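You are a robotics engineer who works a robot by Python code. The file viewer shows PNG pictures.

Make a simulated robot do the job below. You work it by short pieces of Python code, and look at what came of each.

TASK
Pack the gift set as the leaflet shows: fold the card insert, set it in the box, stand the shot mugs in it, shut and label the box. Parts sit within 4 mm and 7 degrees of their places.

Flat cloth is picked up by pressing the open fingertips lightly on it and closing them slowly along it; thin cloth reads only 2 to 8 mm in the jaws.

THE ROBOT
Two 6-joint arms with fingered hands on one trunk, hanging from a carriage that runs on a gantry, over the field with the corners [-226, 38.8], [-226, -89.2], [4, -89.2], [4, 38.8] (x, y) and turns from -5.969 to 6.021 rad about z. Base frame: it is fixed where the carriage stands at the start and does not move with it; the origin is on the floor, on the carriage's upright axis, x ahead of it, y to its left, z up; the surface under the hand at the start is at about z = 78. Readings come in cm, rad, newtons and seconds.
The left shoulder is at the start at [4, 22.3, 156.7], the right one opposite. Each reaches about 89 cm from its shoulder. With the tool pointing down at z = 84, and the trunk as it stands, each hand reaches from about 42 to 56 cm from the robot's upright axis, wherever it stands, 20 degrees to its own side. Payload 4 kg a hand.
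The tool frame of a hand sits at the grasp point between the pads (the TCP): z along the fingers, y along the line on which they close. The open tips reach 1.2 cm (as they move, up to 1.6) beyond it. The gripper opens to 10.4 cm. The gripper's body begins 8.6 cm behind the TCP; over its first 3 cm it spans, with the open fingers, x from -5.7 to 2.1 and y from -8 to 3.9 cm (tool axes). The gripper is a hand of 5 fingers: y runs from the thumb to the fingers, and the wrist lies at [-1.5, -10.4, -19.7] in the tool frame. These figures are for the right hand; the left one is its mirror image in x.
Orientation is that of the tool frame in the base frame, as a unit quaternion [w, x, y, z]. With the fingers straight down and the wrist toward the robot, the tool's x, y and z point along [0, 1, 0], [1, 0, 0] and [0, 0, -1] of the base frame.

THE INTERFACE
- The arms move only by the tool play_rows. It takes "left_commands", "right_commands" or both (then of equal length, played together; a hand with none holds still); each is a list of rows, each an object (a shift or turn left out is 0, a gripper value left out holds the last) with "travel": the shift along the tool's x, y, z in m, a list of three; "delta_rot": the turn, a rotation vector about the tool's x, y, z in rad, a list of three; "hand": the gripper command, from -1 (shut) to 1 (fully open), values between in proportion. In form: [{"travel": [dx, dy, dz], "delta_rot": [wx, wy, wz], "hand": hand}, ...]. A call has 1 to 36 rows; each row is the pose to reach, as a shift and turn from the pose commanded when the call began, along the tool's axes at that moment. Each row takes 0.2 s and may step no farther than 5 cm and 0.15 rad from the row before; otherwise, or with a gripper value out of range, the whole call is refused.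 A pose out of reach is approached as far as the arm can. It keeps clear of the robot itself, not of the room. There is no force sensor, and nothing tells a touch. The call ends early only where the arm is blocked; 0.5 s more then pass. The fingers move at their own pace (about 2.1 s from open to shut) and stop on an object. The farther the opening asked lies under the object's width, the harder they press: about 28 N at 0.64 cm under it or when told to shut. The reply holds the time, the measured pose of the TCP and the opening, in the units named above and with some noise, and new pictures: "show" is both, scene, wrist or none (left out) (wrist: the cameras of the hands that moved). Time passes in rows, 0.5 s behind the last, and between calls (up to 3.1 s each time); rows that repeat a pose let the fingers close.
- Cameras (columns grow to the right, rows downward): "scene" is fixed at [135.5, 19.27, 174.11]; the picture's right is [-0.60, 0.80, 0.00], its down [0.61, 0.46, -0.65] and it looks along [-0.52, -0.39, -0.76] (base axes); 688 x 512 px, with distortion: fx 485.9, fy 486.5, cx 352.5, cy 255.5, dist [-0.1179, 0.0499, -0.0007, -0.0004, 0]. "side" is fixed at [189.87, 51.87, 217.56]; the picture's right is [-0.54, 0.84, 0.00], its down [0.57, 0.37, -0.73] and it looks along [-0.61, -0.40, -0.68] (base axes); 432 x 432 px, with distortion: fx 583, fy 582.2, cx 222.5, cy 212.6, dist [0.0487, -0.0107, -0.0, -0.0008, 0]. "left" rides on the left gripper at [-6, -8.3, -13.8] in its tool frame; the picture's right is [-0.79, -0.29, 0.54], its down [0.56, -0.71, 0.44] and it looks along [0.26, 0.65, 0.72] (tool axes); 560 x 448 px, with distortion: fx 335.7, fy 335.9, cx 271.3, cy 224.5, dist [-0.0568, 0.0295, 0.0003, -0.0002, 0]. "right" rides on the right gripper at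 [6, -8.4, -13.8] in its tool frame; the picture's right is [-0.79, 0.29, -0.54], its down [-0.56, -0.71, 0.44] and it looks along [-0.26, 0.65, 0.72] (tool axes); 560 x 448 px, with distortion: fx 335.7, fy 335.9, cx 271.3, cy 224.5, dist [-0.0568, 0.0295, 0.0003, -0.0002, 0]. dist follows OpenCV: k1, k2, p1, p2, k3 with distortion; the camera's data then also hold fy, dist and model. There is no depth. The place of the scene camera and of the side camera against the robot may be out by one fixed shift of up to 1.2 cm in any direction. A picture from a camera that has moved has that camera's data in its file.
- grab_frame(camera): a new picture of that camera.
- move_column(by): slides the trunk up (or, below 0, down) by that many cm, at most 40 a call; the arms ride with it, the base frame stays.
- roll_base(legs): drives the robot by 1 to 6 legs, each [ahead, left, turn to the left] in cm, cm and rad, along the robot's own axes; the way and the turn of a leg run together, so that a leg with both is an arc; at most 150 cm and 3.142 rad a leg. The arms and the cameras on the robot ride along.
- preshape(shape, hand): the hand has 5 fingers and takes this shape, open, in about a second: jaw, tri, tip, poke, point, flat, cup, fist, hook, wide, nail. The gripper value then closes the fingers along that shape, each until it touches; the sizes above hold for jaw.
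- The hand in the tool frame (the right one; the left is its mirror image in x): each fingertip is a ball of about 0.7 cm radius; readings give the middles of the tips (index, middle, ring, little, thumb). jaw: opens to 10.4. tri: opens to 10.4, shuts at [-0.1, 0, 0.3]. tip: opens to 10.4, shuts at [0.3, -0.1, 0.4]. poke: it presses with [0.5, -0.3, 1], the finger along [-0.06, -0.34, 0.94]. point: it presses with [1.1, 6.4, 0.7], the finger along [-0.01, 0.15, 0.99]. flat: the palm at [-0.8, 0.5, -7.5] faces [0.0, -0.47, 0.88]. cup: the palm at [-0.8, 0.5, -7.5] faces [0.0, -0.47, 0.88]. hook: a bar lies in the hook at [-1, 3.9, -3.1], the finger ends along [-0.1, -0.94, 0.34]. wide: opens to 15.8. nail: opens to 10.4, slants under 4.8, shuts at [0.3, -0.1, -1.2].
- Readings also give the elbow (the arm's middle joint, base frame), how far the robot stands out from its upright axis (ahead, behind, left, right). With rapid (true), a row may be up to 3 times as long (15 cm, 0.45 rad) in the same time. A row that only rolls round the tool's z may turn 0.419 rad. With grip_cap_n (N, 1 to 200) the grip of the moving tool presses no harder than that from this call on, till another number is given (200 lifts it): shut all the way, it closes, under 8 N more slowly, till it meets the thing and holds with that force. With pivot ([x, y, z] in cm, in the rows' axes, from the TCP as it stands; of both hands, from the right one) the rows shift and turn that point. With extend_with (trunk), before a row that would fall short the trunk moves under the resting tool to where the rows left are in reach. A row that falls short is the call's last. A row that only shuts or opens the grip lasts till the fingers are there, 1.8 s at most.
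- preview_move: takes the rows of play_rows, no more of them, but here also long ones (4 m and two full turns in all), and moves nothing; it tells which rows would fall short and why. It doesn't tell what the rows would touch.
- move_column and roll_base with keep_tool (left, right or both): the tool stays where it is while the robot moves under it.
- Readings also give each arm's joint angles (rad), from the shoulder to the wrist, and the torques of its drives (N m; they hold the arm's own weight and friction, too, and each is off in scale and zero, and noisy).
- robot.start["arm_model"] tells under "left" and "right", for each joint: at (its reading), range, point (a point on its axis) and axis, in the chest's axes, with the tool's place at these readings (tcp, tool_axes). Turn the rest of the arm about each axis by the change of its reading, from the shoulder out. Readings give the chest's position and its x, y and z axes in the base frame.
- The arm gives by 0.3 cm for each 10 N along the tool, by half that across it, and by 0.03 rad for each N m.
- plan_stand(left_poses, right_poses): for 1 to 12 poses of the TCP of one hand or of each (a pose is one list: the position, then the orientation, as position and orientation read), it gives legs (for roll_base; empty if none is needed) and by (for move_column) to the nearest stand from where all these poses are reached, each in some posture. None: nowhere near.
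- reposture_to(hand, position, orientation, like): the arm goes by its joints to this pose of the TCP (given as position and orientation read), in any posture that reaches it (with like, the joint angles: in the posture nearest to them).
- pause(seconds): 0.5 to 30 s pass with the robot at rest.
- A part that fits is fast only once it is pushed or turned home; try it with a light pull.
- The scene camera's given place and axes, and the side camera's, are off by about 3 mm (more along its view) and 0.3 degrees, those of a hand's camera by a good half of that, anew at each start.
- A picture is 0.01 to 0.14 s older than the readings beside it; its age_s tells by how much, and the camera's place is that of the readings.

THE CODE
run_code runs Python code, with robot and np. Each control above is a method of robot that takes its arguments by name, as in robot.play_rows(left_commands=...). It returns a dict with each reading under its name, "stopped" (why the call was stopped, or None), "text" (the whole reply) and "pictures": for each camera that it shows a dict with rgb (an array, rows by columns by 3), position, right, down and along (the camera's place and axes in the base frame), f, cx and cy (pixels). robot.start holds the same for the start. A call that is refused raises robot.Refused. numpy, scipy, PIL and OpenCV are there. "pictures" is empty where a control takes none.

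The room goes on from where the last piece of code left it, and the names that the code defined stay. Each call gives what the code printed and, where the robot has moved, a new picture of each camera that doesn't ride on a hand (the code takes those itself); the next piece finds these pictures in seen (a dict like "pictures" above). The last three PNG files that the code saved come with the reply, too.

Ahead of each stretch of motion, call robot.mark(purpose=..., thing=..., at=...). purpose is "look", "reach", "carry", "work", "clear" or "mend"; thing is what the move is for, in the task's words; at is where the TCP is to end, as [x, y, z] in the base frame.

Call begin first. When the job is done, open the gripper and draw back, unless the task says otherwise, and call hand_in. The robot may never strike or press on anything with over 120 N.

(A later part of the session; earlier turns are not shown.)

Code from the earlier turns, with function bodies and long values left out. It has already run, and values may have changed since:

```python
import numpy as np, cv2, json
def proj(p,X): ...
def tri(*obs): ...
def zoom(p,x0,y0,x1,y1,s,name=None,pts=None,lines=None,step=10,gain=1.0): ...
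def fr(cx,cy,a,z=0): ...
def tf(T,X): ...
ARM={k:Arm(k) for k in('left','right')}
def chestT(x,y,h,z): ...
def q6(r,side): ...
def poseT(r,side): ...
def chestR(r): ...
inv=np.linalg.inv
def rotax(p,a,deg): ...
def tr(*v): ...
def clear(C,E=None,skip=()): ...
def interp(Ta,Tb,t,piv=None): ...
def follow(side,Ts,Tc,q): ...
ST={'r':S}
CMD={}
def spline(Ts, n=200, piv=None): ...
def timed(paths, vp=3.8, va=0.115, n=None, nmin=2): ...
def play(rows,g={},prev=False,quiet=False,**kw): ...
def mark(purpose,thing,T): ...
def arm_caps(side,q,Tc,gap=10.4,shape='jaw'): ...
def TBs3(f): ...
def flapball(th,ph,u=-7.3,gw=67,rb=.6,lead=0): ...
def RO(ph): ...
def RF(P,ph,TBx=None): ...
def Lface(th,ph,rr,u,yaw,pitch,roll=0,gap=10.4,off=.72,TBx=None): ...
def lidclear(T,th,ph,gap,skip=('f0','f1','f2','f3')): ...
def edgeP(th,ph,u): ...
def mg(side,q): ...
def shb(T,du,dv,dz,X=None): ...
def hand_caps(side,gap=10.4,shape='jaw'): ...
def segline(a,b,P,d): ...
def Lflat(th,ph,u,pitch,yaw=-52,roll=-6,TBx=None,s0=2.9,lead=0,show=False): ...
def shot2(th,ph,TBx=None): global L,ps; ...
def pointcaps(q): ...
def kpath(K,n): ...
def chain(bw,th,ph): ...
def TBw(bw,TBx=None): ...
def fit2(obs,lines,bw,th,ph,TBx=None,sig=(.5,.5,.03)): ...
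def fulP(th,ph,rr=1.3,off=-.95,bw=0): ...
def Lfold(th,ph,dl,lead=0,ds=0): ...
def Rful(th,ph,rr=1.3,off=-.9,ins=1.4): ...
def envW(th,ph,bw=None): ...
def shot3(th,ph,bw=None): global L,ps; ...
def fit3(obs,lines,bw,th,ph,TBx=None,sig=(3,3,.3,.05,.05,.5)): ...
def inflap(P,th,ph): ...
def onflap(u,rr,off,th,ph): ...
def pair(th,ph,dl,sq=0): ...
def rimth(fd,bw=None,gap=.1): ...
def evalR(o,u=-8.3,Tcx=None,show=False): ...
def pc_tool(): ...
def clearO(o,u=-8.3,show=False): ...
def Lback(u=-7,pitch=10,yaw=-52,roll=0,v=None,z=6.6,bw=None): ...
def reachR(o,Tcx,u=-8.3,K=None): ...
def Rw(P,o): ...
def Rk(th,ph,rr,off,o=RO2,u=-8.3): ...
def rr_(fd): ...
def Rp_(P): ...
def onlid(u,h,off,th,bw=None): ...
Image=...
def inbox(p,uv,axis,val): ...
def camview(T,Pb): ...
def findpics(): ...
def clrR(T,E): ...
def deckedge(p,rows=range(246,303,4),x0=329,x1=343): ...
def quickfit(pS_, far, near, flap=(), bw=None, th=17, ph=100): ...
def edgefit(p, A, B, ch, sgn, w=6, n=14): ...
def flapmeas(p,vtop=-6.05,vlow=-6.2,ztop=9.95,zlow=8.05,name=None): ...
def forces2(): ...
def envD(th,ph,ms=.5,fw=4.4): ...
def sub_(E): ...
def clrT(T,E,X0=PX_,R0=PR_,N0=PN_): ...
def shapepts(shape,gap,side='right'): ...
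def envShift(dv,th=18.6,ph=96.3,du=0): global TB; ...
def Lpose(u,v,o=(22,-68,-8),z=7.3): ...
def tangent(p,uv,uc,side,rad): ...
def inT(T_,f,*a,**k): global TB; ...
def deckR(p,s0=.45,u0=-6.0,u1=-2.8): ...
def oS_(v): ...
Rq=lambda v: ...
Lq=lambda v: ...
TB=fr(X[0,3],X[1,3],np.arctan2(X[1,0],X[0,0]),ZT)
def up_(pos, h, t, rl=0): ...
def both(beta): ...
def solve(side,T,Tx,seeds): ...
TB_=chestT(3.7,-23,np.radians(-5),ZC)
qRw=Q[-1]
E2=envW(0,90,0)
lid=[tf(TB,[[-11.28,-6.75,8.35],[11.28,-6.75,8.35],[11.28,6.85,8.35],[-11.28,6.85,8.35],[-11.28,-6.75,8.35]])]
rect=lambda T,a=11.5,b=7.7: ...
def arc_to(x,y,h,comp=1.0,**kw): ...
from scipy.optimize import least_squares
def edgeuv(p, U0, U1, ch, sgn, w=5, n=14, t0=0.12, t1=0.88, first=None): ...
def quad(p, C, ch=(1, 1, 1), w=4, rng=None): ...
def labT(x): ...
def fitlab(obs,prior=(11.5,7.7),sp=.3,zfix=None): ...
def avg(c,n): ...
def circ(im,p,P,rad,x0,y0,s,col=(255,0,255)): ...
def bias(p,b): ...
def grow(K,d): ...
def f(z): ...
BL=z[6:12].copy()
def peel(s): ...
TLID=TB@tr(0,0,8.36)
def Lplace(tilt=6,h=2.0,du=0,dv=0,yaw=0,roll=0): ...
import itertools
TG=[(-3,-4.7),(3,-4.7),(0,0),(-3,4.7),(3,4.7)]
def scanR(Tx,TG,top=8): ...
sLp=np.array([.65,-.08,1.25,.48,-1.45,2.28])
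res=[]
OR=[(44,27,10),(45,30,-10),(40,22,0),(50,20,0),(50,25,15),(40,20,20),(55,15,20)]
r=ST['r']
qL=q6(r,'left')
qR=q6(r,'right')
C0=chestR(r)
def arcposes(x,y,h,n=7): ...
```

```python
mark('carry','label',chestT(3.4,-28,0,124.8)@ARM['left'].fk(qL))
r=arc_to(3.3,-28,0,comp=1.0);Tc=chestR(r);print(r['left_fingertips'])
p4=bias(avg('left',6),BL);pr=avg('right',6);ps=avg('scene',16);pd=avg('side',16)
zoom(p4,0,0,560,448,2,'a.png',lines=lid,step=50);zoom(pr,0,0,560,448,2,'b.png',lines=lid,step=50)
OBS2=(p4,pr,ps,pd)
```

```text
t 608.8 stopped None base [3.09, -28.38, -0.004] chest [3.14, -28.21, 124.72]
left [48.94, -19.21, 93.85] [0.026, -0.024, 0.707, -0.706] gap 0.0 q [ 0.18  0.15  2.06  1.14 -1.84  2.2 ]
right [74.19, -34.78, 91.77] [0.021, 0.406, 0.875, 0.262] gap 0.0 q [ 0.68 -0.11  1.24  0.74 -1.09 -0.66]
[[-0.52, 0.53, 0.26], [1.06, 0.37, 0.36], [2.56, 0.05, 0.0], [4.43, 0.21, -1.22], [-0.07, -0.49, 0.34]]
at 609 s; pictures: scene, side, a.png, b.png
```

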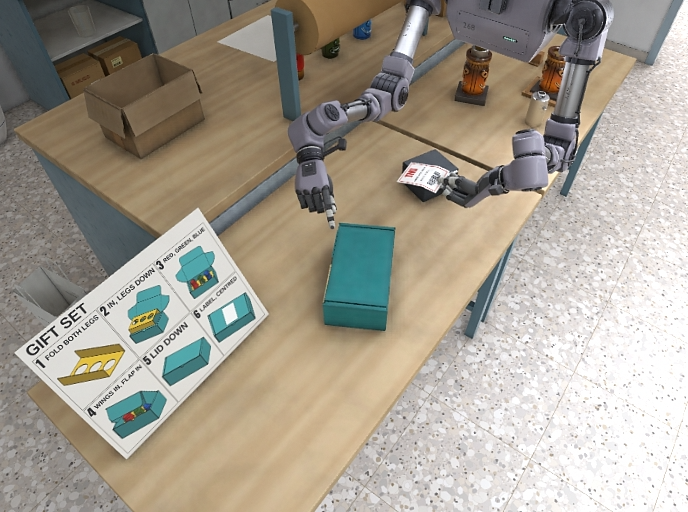

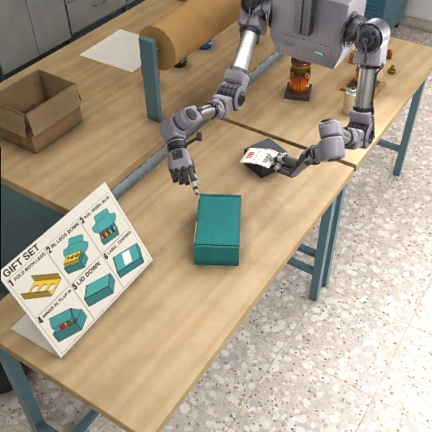

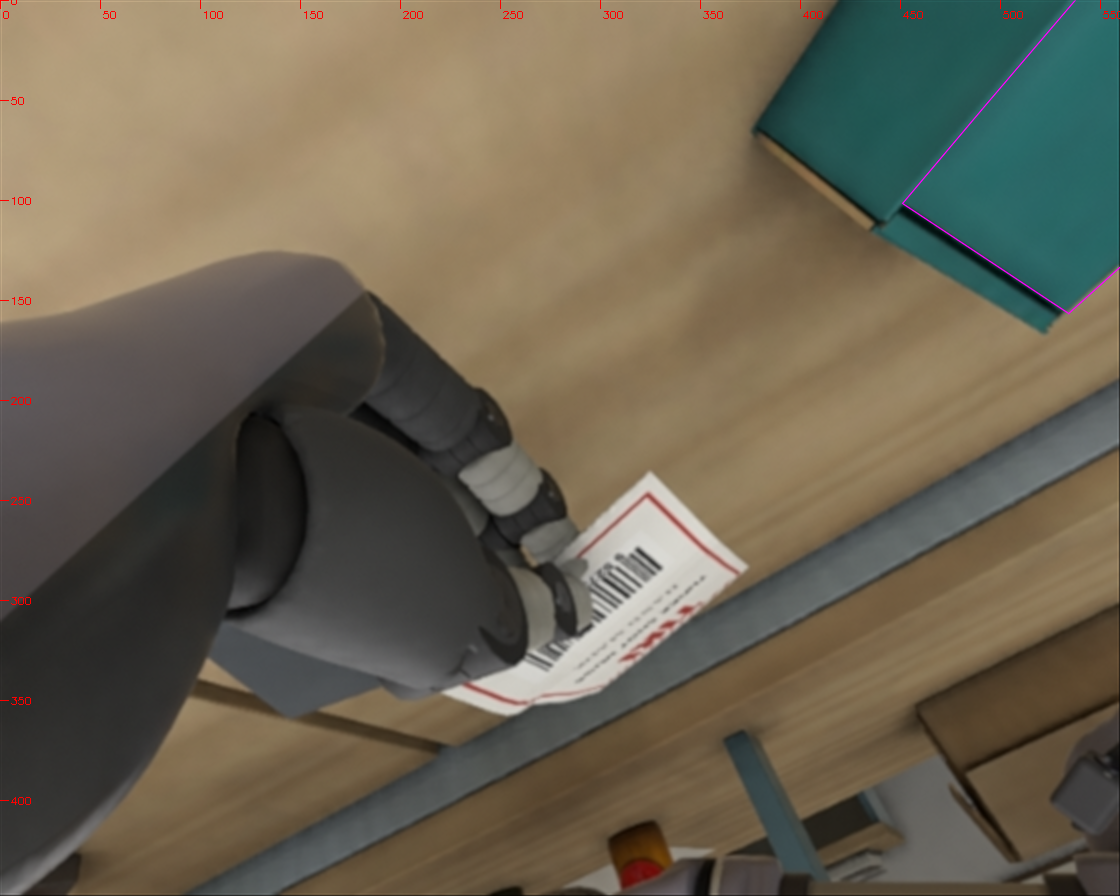

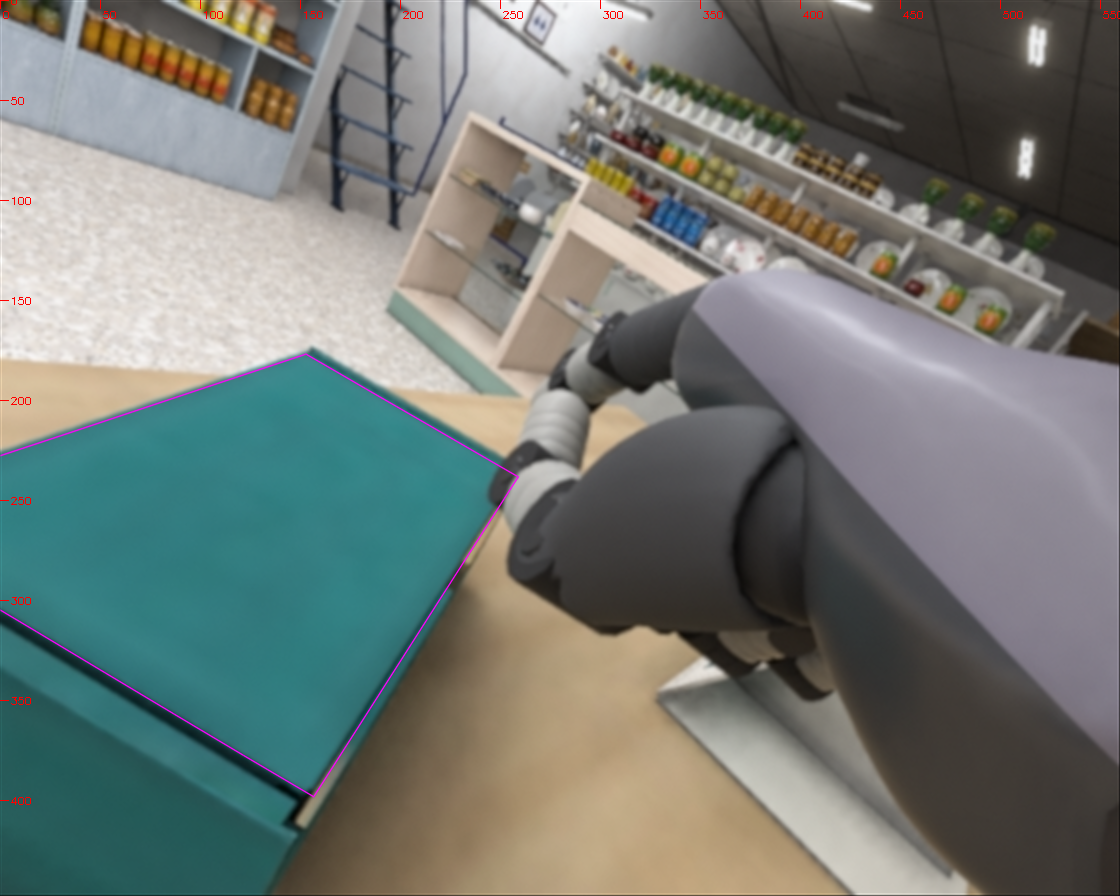

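```python
p4,pr,ps,pd=OBS2
def bortho(p,z=8.36,s=40,ur=(-14,14),vr=(-9,9),name=None,lines=(),gain=1):
    us=ur[0]+np.arange(int((ur[1]-ur[0])*s))/s;vs=vr[1]-np.arange(int((vr[1]-vr[0])*s))/s
    U,V=np.meshgrid(us,vs);uv=proj(p,tf(TB,np.stack([U,V,np.full_like(U,z)],-1).reshape(-1,3))).reshape(*U.shape,2).astype(np.float32)
    f=cv2.remap(p['f32'].astype(np.float32),uv[...,0],uv[...,1],cv2.INTER_CUBIC);im=np.clip(255*(np.clip(f,0,255)/255)**(1/gain),0,255).astype(np.uint8)
    X=lambda u,v:(int((u-ur[0])*s*16),int((vr[1]-v)*s*16))
    for ln in lines:cv2.polylines(im,[np.int32([X(*a[:2]) for a in ln])],False,(255,0,255),1,cv2.LINE_AA,4)
    for u in range(int(ur[0])+1,int(ur[1])):cv2.putText(im,str(u),(X(u,0)[0]//16-4,20),0,.35,(255,0,0),1);cv2.line(im,(X(u,0)[0]//16,0),(X(u,0)[0]//16,8),(255,0,0),1)
    for v in range(int(vr[0])+1,int(vr[1])):cv2.putText(im,str(v),(10,X(0,v)[1]//16+4),0,.35,(255,0,0),1);cv2.line(im,(0,X(0,v)[1]//16),(8,X(0,v)[1]//16),(255,0,0),1)
    if name:Image.fromarray(im).save(name)
    return f,us,vs,im
R2=lambda a,b,c,d:[(a,c),(b,c),(b,d),(a,d),(a,c)]
for p,n in((ps,'a.png'),(pr,'b.png'),(pd,'c.png')):bortho(p,name=n,lines=[R2(-11.28,11.28,-6.7,6.95)],gain=1.3)
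```

```text
at 609 s; pictures: a.png, b.png, c.png
```

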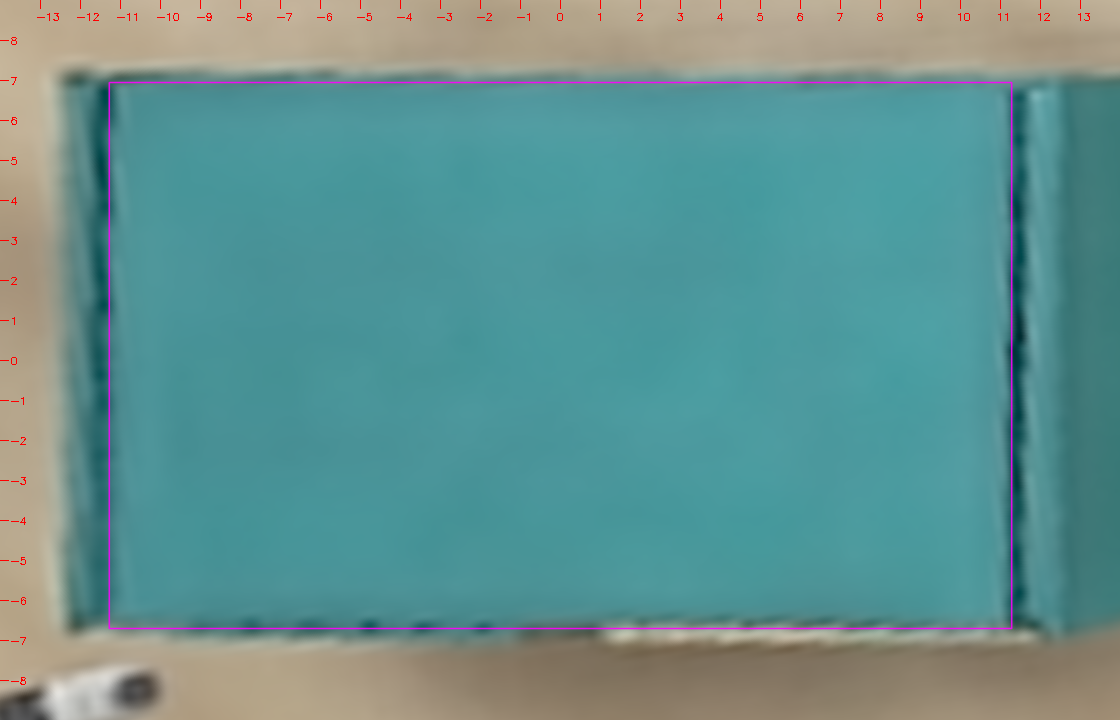

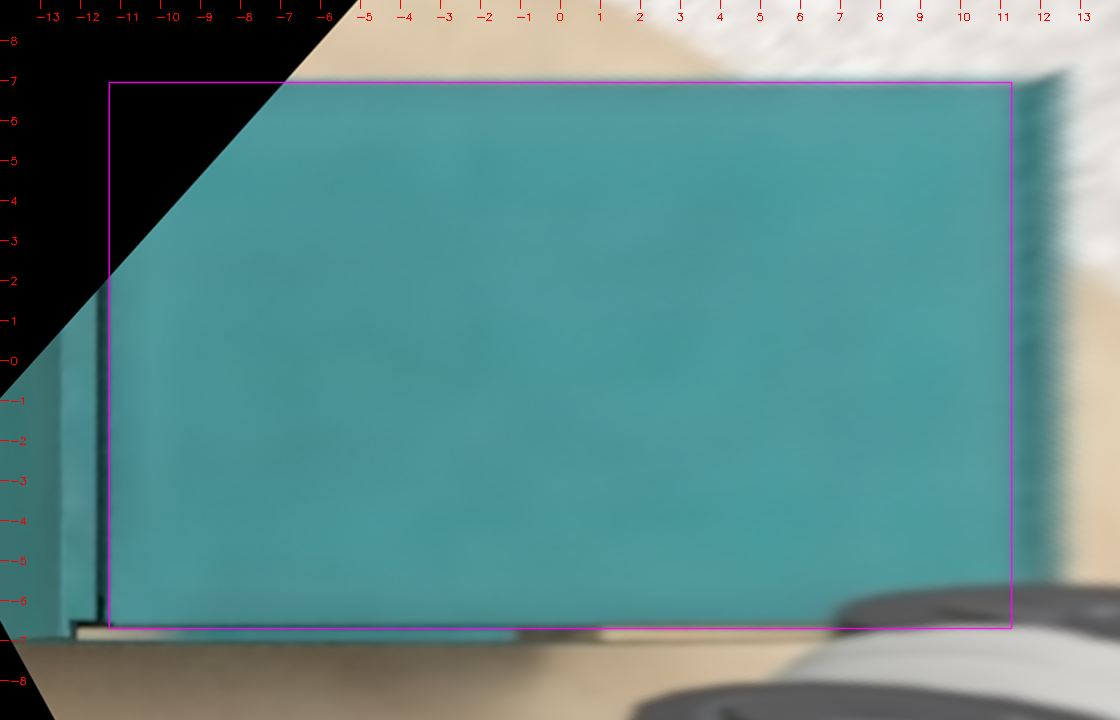

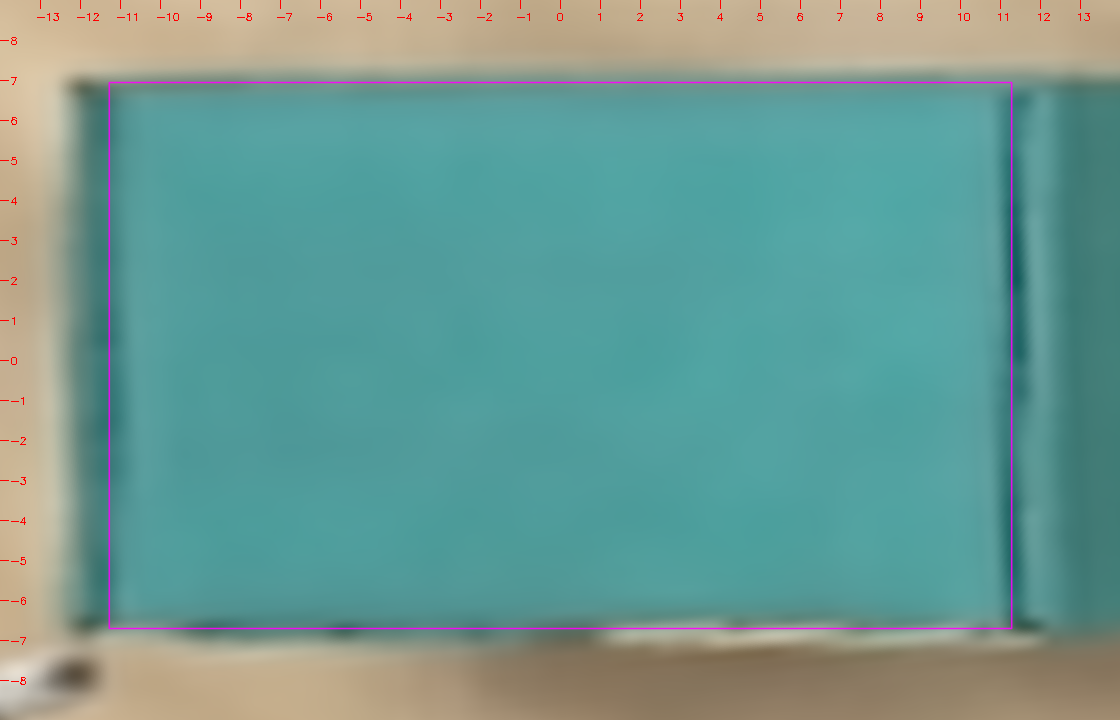

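```python
r=ST['r'];TL=poseT(r,'left');iT=inv(TL)
zoom(ps,385,145,475,215,12,'a.png');zoom(p4,200,220,400,370,5,'b.png')
def Lp(u,v,h,tilt,yaw=0,roll=0):return up_(tf(TLID,[u,v,h]),-60+yaw,tilt,roll)
Th=Lp(0,4.15,5.3,10,0,0)
print(tf(inv(TLID)@Th,[[-3.5,1.9,10.2],[3.75,1.2,10.1]]).round(2))
Tm=interp(CMD['left'],Th,.55);Tm[2,3]=93.6
P=spline([CMD['left'],Tm,Th]);rows=timed({'left':P},vp=3,va=.08);QL=follow('left',rows['left'],Tc,q6(r,'left'))
for q,T in zip(QL,rows['left']):print(q.round(2),clear(arm_caps('left',q,Tc,0,'jaw'),E2)[0],tf(inv(TLID)@T,[-3.5,1.9,10.2]).round(1))
```

```text
[[ 3.5  -5.57  1.66]
 [-3.75 -5.59  2.36]]
[ 0.2   0.13  2.03  1.11 -1.84  2.2 ] (7.7, 'f3', 'printer') [-22.4   5.8   5.4]
[ 0.25  0.1   1.98  1.05 -1.84  2.2 ] (8.4, 'f3', 'printer') [-19.9   4.6   5.2]
[ 0.31  0.07  1.9   0.98 -1.83  2.2 ] (9.3, 'f0', 'back') [-17.    3.2   5. ]
[ 0.37  0.04  1.83  0.91 -1.81  2.2 ] (7.7, 'f0', 'back') [-14.    1.9   4.7]
[ 0.42  0.01  1.74  0.84 -1.78  2.2 ] (6.7, 'f0', 'lid') [-11.1   0.6   4.5]
[ 0.48 -0.01  1.65  0.78 -1.74  2.2 ] (6.1, 'f0', 'back') [-8.2 -0.7  4.2]
[ 0.54 -0.03  1.55  0.72 -1.69  2.21] (5.4, 'f0', 'lid') [-5.3 -1.9  3.8]
[ 0.61 -0.05  1.44  0.66 -1.63  2.2 ] (4.6, 'f0', 'lid') [-2.4 -3.1  3.2]
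[ 0.67 -0.06  1.31  0.61 -1.56  2.2 ] (3.8, 'f1', 'lid') [ 0.4 -4.3  2.5]
[ 0.73 -0.07  1.2   0.58 -1.49  2.21] (3.1, 'f1', 'lid') [ 2.7 -5.2  1.9]
[ 0.75 -0.07  1.15  0.56 -1.47  2.21] (2.8, 'f1', 'back') [ 3.5 -5.6  1.7]
at 609 s; pictures: a.png, b.png
```

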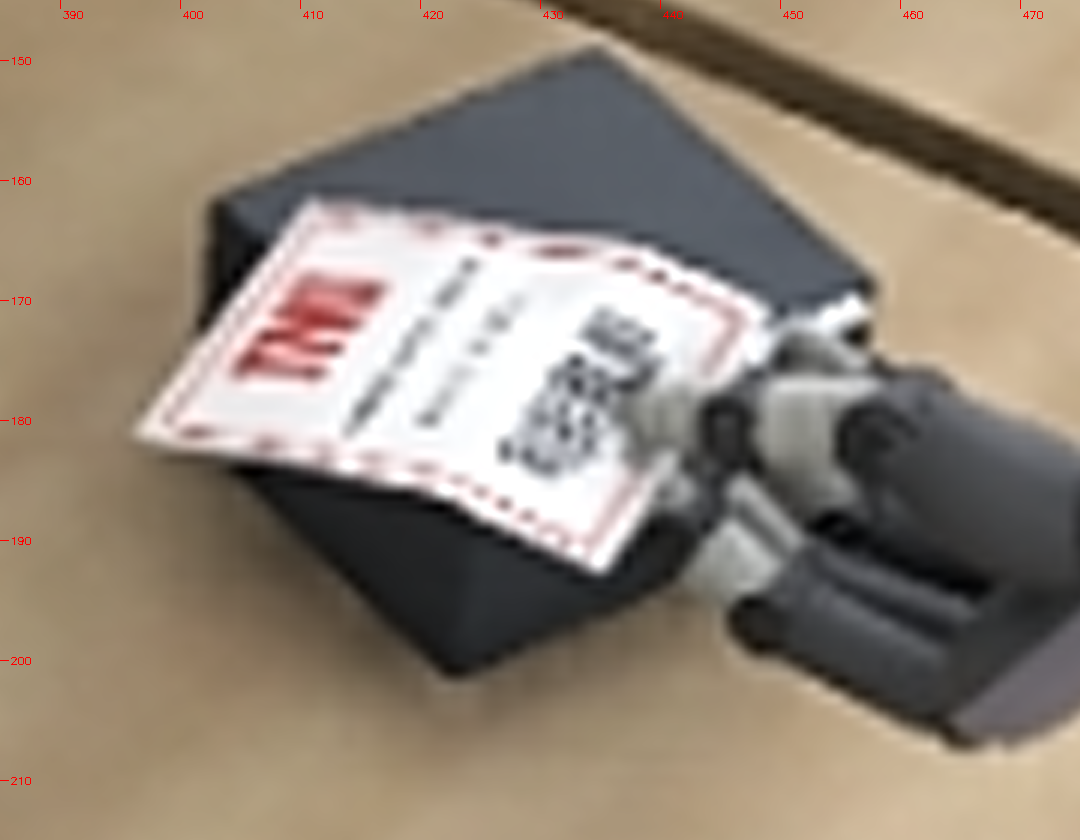

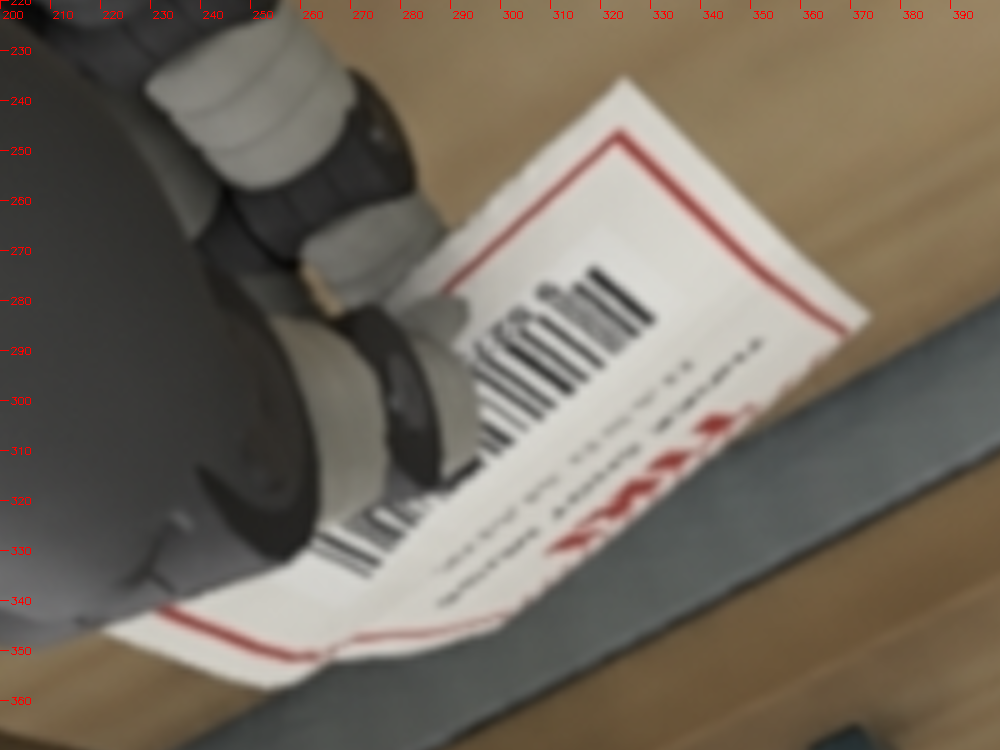

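```python
LC={}
for nm,o in(('nearR',[(p4,(324.8,235.2)),(ps,(435,193))]),('farR',[(p4,(374.6,283.2)),(ps,(396,181.4))]),('farL',[(p4,(299,346)),(ps,(410.6,161.4))])):
    X,e=tri(*[(p,np.array(u)) for p,u in o]);LC[nm]=tf(iT,X);print(nm,LC[nm].round(2),e)
print(np.linalg.norm(LC['farR']-LC['farL']),np.linalg.norm(LC['farR']-LC['nearR']))
print(tf(inv(TLID)@Th,[LC['farR'],LC['farL'],LC['nearR']]).round(2))
```

```text
nearR [-3.63  0.5  -0.87] [array([-0. , -0.1]), array([-0., -0.])]
farR [-3.27  2.19 10.12] [array([ 0. , -0.8]), array([ 0. , -0.2])]
farL [ 4.23  0.84 10.08] [array([-0.1,  0.3]), array([-0. ,  0.1])]
7.619273967005118 11.121656068179272
[[ 3.27 -5.43  1.38]
 [-4.23 -5.63  2.72]
 [ 3.63  5.09  4.95]]
at 609 s; pictures: none, as the robot has not moved
```

```python
def poseFor(LC,u,v,hz,tilt):
    def f(x):
        A=tf(inv(TLID)@Lp(*x[:3],tilt,x[3],x[4]),[LC['farR'],LC['farL']]);return np.r_[A.mean(0)-[u,v,hz],(A[0]-A[1])[1:]]
    x=least_squares(f,[0,4,5,0,0]).x;return Lp(*x[:3],tilt,x[3],x[4]),x
Th,x=poseFor(LC,0,-5.55,1.3,10);print(x.round(2),tf(inv(TLID)@Th,LC['nearR']).round(2))
Tm=interp(CMD['left'],Th,.55);Tm[2,3]=93.4
P=spline([CMD['left'],Tm,Th]);rows=timed({'left':P},vp=2.8,va=.08);QL=follow('left',rows['left'],Tc,q6(r,'left'))
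for q,T in zip(QL,rows['left']):print(q.round(2),clear(arm_caps('left',q,Tc,0,'jaw'),E2)[0],tf(inv(TLID)@T,LC['farR']).round(1))
```

```text
[ 0.15  4.12  4.61  0.29 10.27] [3.81 4.97 4.91]
[ 0.2   0.13  2.04  1.1  -1.84  2.19] (7.7, 'f3', 'printer') [-22.6   6.    5.1]
[ 0.24  0.1   1.99  1.04 -1.84  2.18] (8.2, 'f3', 'printer') [-20.3   4.9   5. ]
[ 0.29  0.06  1.93  0.96 -1.82  2.17] (9.2, 'elbow', 'table') [-17.7   3.7   4.8]
[ 0.34  0.04  1.87  0.89 -1.8   2.15] (8.1, 'f0', 'back') [-15.    2.4   4.6]
[ 0.39  0.01  1.8   0.82 -1.76  2.14] (7.0, 'f0', 'back') [-12.3   1.2   4.3]
[ 0.43 -0.02  1.72  0.75 -1.72  2.12] (6.3, 'f0', 'back') [-9.6  0.   4.1]
[ 0.48 -0.04  1.64  0.69 -1.67  2.11] (5.6, 'f1', 'lid') [-6.9 -1.1  3.8]
[ 0.53 -0.05  1.55  0.63 -1.61  2.1 ] (4.8, 'f2', 'lid') [-4.3 -2.3  3.4]
[ 0.58 -0.07  1.45  0.57 -1.55  2.09] (3.9, 'f2', 'lid') [-1.6 -3.4  2.8]
[ 0.63 -0.08  1.34  0.53 -1.47  2.08] (3.0, 'f2', 'lid') [ 1.  -4.4  2.1]
[ 0.67 -0.09  1.25  0.49 -1.4   2.08] (2.2, 'f2', 'lid') [ 3.  -5.2  1.5]
[ 0.69 -0.1   1.21  0.48 -1.37  2.08] (1.9, 'f2', 'lid') [ 3.8 -5.5  1.3]
at 609 s; pictures: none, as the robot has not moved
```

```python
mark('carry','label',Th)
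r=play(rows);print('reach' in r['text'],r['left_fingertips'])
def snap(n=10):return bias(avg('left',4),BL),avg('right',4),avg('scene',n),avg('side',n)
p5,pr,ps,pd=snap()
tgt=[tf(TLID,[[-3.8,-5.6,0],[3.8,-5.6,0],[3.8,5.85,0],[-3.8,5.85,0],[-3.8,-5.6,0]])]
zoom(p5,150,150,450,400,4,'a.png',lines=tgt,step=20);zoom(pr,0,130,300,400,3.6,'b.png',lines=tgt,step=20);zoom(ps,315,215,415,305,11,'c.png',lines=tgt)
```

```text
t 611.7 stopped None base [3.12, -28.41, -0.002] chest [3.13, -28.22, 124.72]
left [74.63, -19.26, 91.19] [0.222, -0.131, 0.756, -0.602] gap 0.0 q [ 0.69 -0.1   1.22  0.47 -1.38  2.08]
left meas-cmd [ 0.   -0.04  0.12] [ 0.24 -0.02 -0.24]
False [[-0.63, 0.68, 0.38], [1.01, 0.33, 0.35], [2.56, 0.05, 0.0], [4.43, 0.21, -1.22], [-0.01, -0.51, 0.28]]
at 612 s; pictures: scene, side, a.png, b.png, c.png
```

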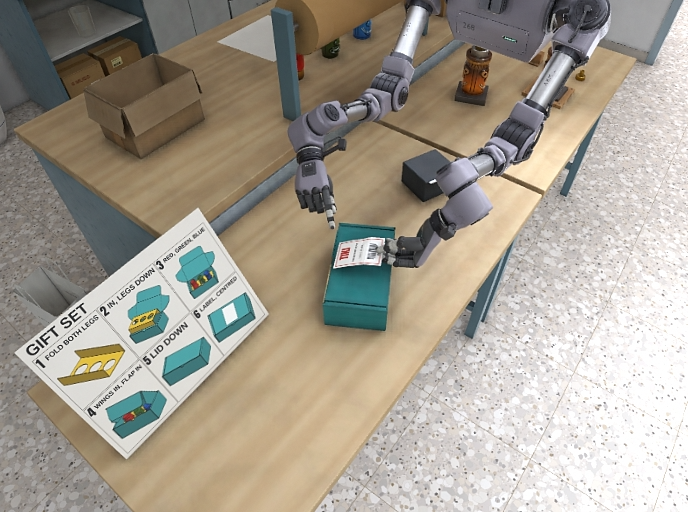

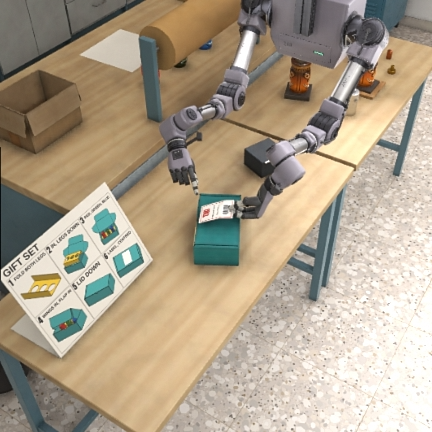

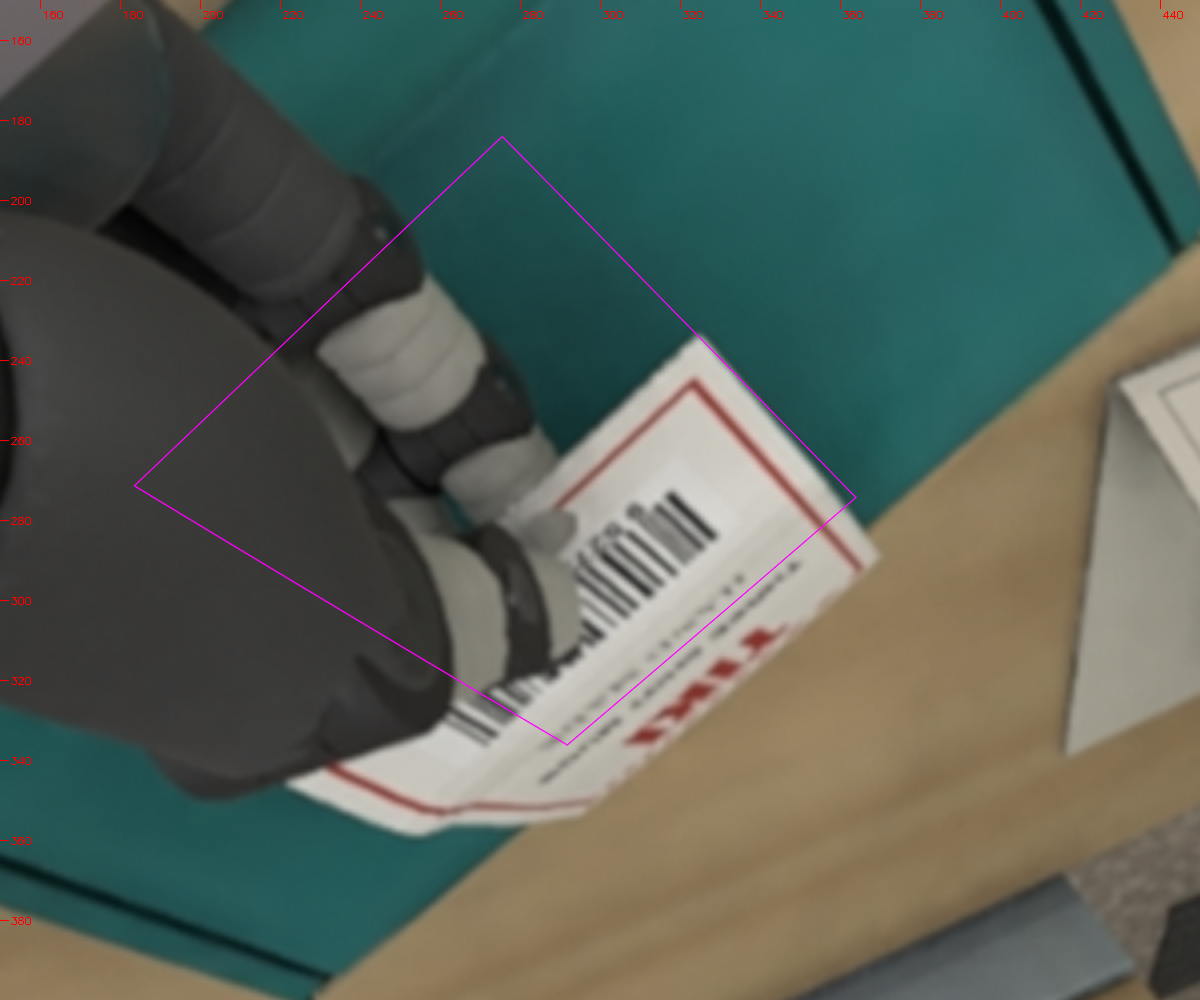

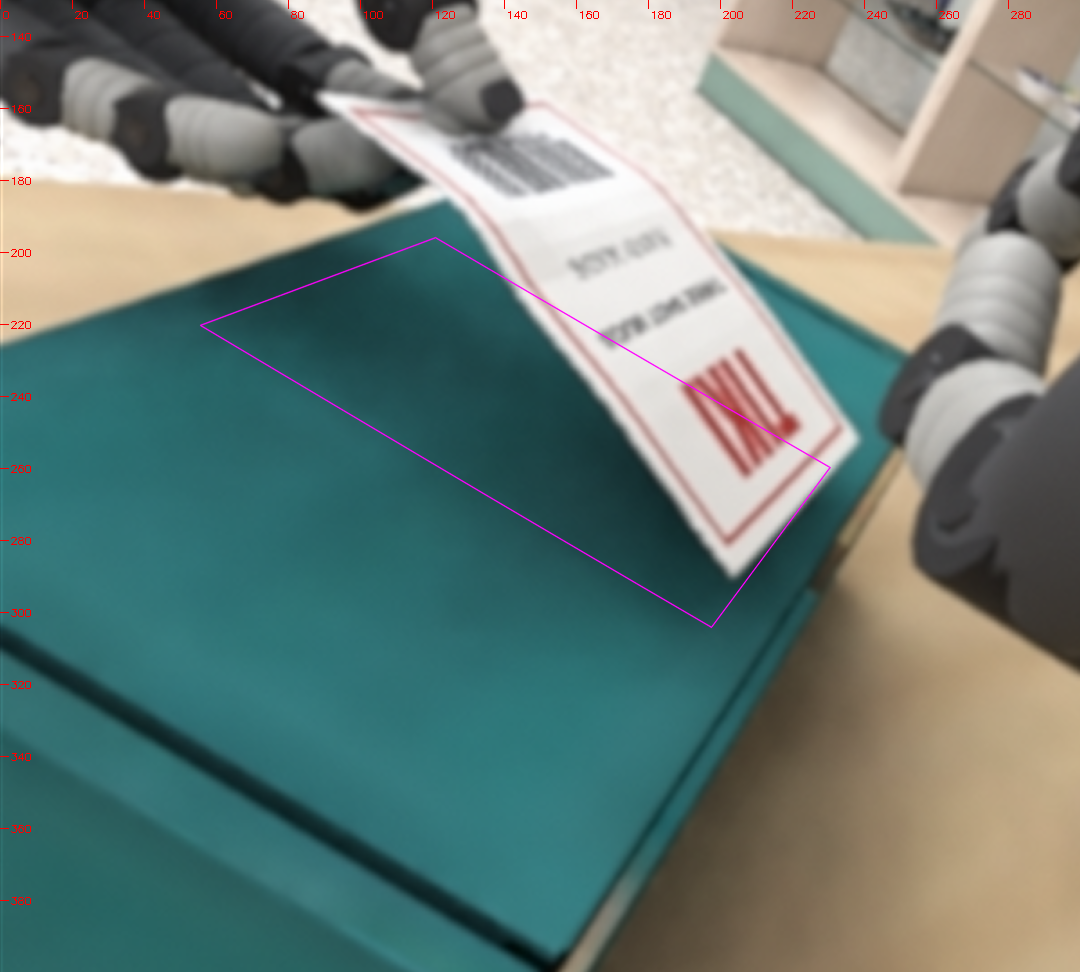

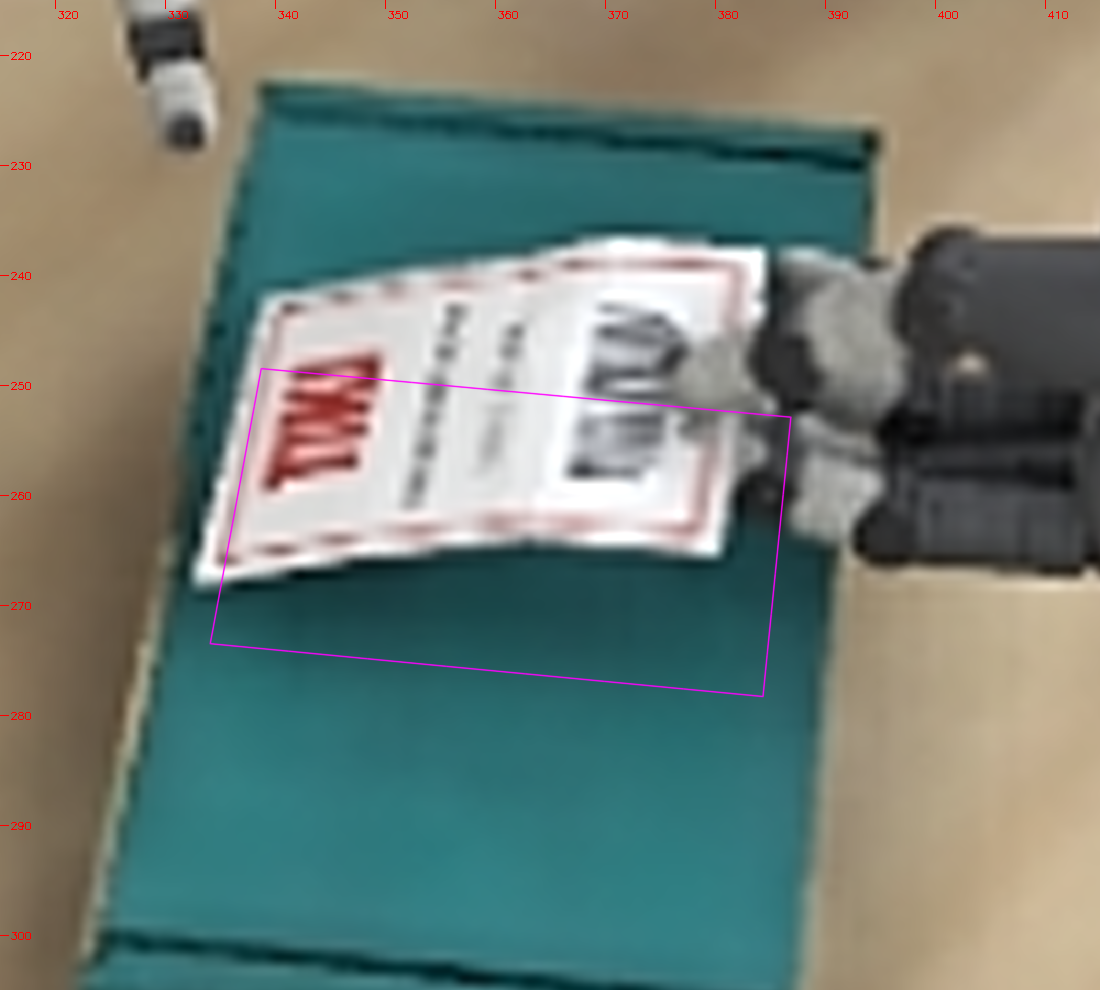

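```python
iL=inv(TLID);TL=poseT(ST['r'],'left');iT=inv(TL)
def corner(p,A,B,C,w=2.5):
    # corner at B between image edges B-A and B-C (label brighter inside)
    A,B,C=[np.array(a,float) for a in(A,B,C)];c=(A+C)/2
    for it in range(2):
        Ls=[]
        for Q in(A,C):
            t=Q-B;nr=np.array([t[1],-t[0]]);E=edgeuv(p,B,Q,(1,0,0),1 if nr@(c-B)>0 else -1,w,10,.2,.9);m=E.mean(0);d=np.linalg.svd(E-m)[2][0];nn=np.array([d[1],-d[0]]);Ls.append(np.r_[nn,-nn@m])
        k=np.cross(*Ls);B=k[:2]/k[2]
    return B
O={'farR':[(ps,corner(ps,(336.5,252),(332.5,268.5),(345,266.5))),(pr,corner(pr,(215,278),(238.8,252),(220,227))),(p5,corner(p5,(357,271),(370,289),(340,315)))],
 'farL':[(ps,corner(ps,(335,258),(339,242),(352,239.7))),(pr,corner(pr,(228,264),(203.5,290.5),(180,259))),(p5,corner(p5,(275,356),(295,354),(325,328)))],
 'nearR':[(ps,corner(ps,(368,264.3),(380.5,265.5),(381.5,258))),(p5,corner(p5,(300,256),(324.8,233),(345,256))),(pr,np.array([151,157.8]))],
 'nearL':[(ps,np.array([384.6,237.6])),(pr,np.array([87,155.5]))]}
for k,o in O.items():
    X,e=tri(*o);LC[k]=tf(iT,X);X2,e2=tri(*o[:2]);print(k,[u.round(1) for p,u in o],tf(iL,X).round(2),tf(iL,X2).round(2),LC[k].round(2),e)
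print([np.linalg.norm(LC[a]-LC[b]).round(2) for a,b in(('farR','farL'),('farR','nearR'),('farL','nearL'),('nearL','nearR'))],tf(iL,TL[:3,3]).round(2))
```

```text
farR [array([332.3, 268.4]), array([239.1, 251.9]), array([369.4, 288. ])] [ 3.42 -5.95  1.21] [ 3.41 -5.99  1.31] [-2.92  2.25 10.5 ] [array([0.3, 0.3]), array([-0.6,  0.8]), array([1.3, 1.6])]
farL [array([338.7, 242. ]), array([203.2, 291.4]), array([294.2, 354. ])] [-4.34 -5.61  1.52] [-4.43 -5.63  1.59] [ 4.67  0.61 10.11] [array([0.1, 0.5]), array([0.2, 0.2]), array([-0.2,  1.6])]
nearR [array([380.3, 265.5]), array([324.8, 233.2]), array([151. , 157.8])] [4.03 4.7  4.55] [4.03 4.77 4.62] [-3.78  0.98 -0.57] [array([-0.3,  0.3]), array([0.2, 0.9]), array([-1. , -0.6])]
nearL [array([384.6, 237.6]), array([ 87. , 155.5])] [-3.63  5.09  5.43] [-3.63  5.09  5.43] [ 3.6  -1.18 -1.11] [array([ 0.1, -0.1]), array([0.4, 0.3])]
[np.float64(7.78), np.float64(11.18), np.float64(11.41), np.float64(7.72)] [0.13 4.08 4.73]
at 612 s; pictures: none, as the robot has not moved
```

```python
def lidcorr(C,u,v,hz,fy=.5):
    # rigid move (lid frame) that squares the measured corners C and puts the far edge's middle at u,v,hz
    fR,fL,nR,nL=[C[k] for k in('farR','farL','nearR','nearL')];e=fR-fL;m=(fR+fL)/2;ax=(nR+nL)/2-m
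    y1=np.arctan2(e[1],e[0]);y2=np.arctan2(-ax[0],ax[1]);yaw=fy*y1+(1-fy)*y2;rl=np.arctan2(e[2],e[0]);print('yaw edge/axis',np.degrees([y1,y2]).round(1),'roll',np.degrees(rl).round(1),'mid',m.round(2))
    return tr(u,v,hz)@rotax([0,0,0],[0,0,1],-np.degrees(yaw))@tr(*-m)
C={k:tf(iL@TL,LC[k]) for k in LC}
D=lidcorr(C,0,-5.66,.5);T2=TLID@D@iL@CMD['left'];print({k:tf(D,C[k]).round(2) for k in C},tf(iL,T2[:3,3]))
rows=timed({'left':spline([CMD['left'],T2])},n=3);QL=follow('left',rows['left'],Tc,q6(ST['r'],'left'));print(QL[-1].round(2),clear(arm_caps('left',QL[-1],Tc,0,'jaw'),E2))
r=play(rows);print('reach' in r['text'],r['left_fingertips'])
p5,pr,ps,pd=snap()
zoom(p5,150,150,450,400,4,'a.png',lines=tgt,step=20);zoom(pr,0,130,300,400,3.6,'b.png',lines=tgt,step=20);zoom(ps,315,215,415,305,11,'c.png',lines=tgt)
```

```text
yaw edge/axis [-2.5 -3.5] roll -2.3 mid [-0.46 -5.78  1.36]
{'nearR': array([3.93, 5.04, 3.69]), 'farR': array([ 3.88, -5.62,  0.35]), 'farL': array([-3.88, -5.7 ,  0.65]), 'nearL': array([-3.74,  5.03,  4.56])} [0.09 4.26 3.74]
[ 0.66 -0.11  1.23  0.44 -1.34  2.12] [(1.1, 'f2', 'lid'), (1.2, 'f2', 'back'), (3.2, 'f2', 'mugs')]
t 612.5 stopped None base [3.12, -28.41, -0.002] chest [3.12, -28.23, 124.72]
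left [74.29, -19.02, 90.25] [0.238, -0.151, 0.753, -0.595] gap 0.0 q [ 0.65 -0.11  1.24  0.43 -1.35  2.12]
left meas-cmd [-0.21  0.11  0.05] [ 0.37  0.02 -0.2 ]
False [[-0.63, 0.68, 0.38], [1.01, 0.33, 0.35], [2.56, 0.05, 0.0], [4.43, 0.21, -1.22], [-0.01, -0.51, 0.28]]
at 613 s; pictures: scene, side, a.png, b.png, c.png
```

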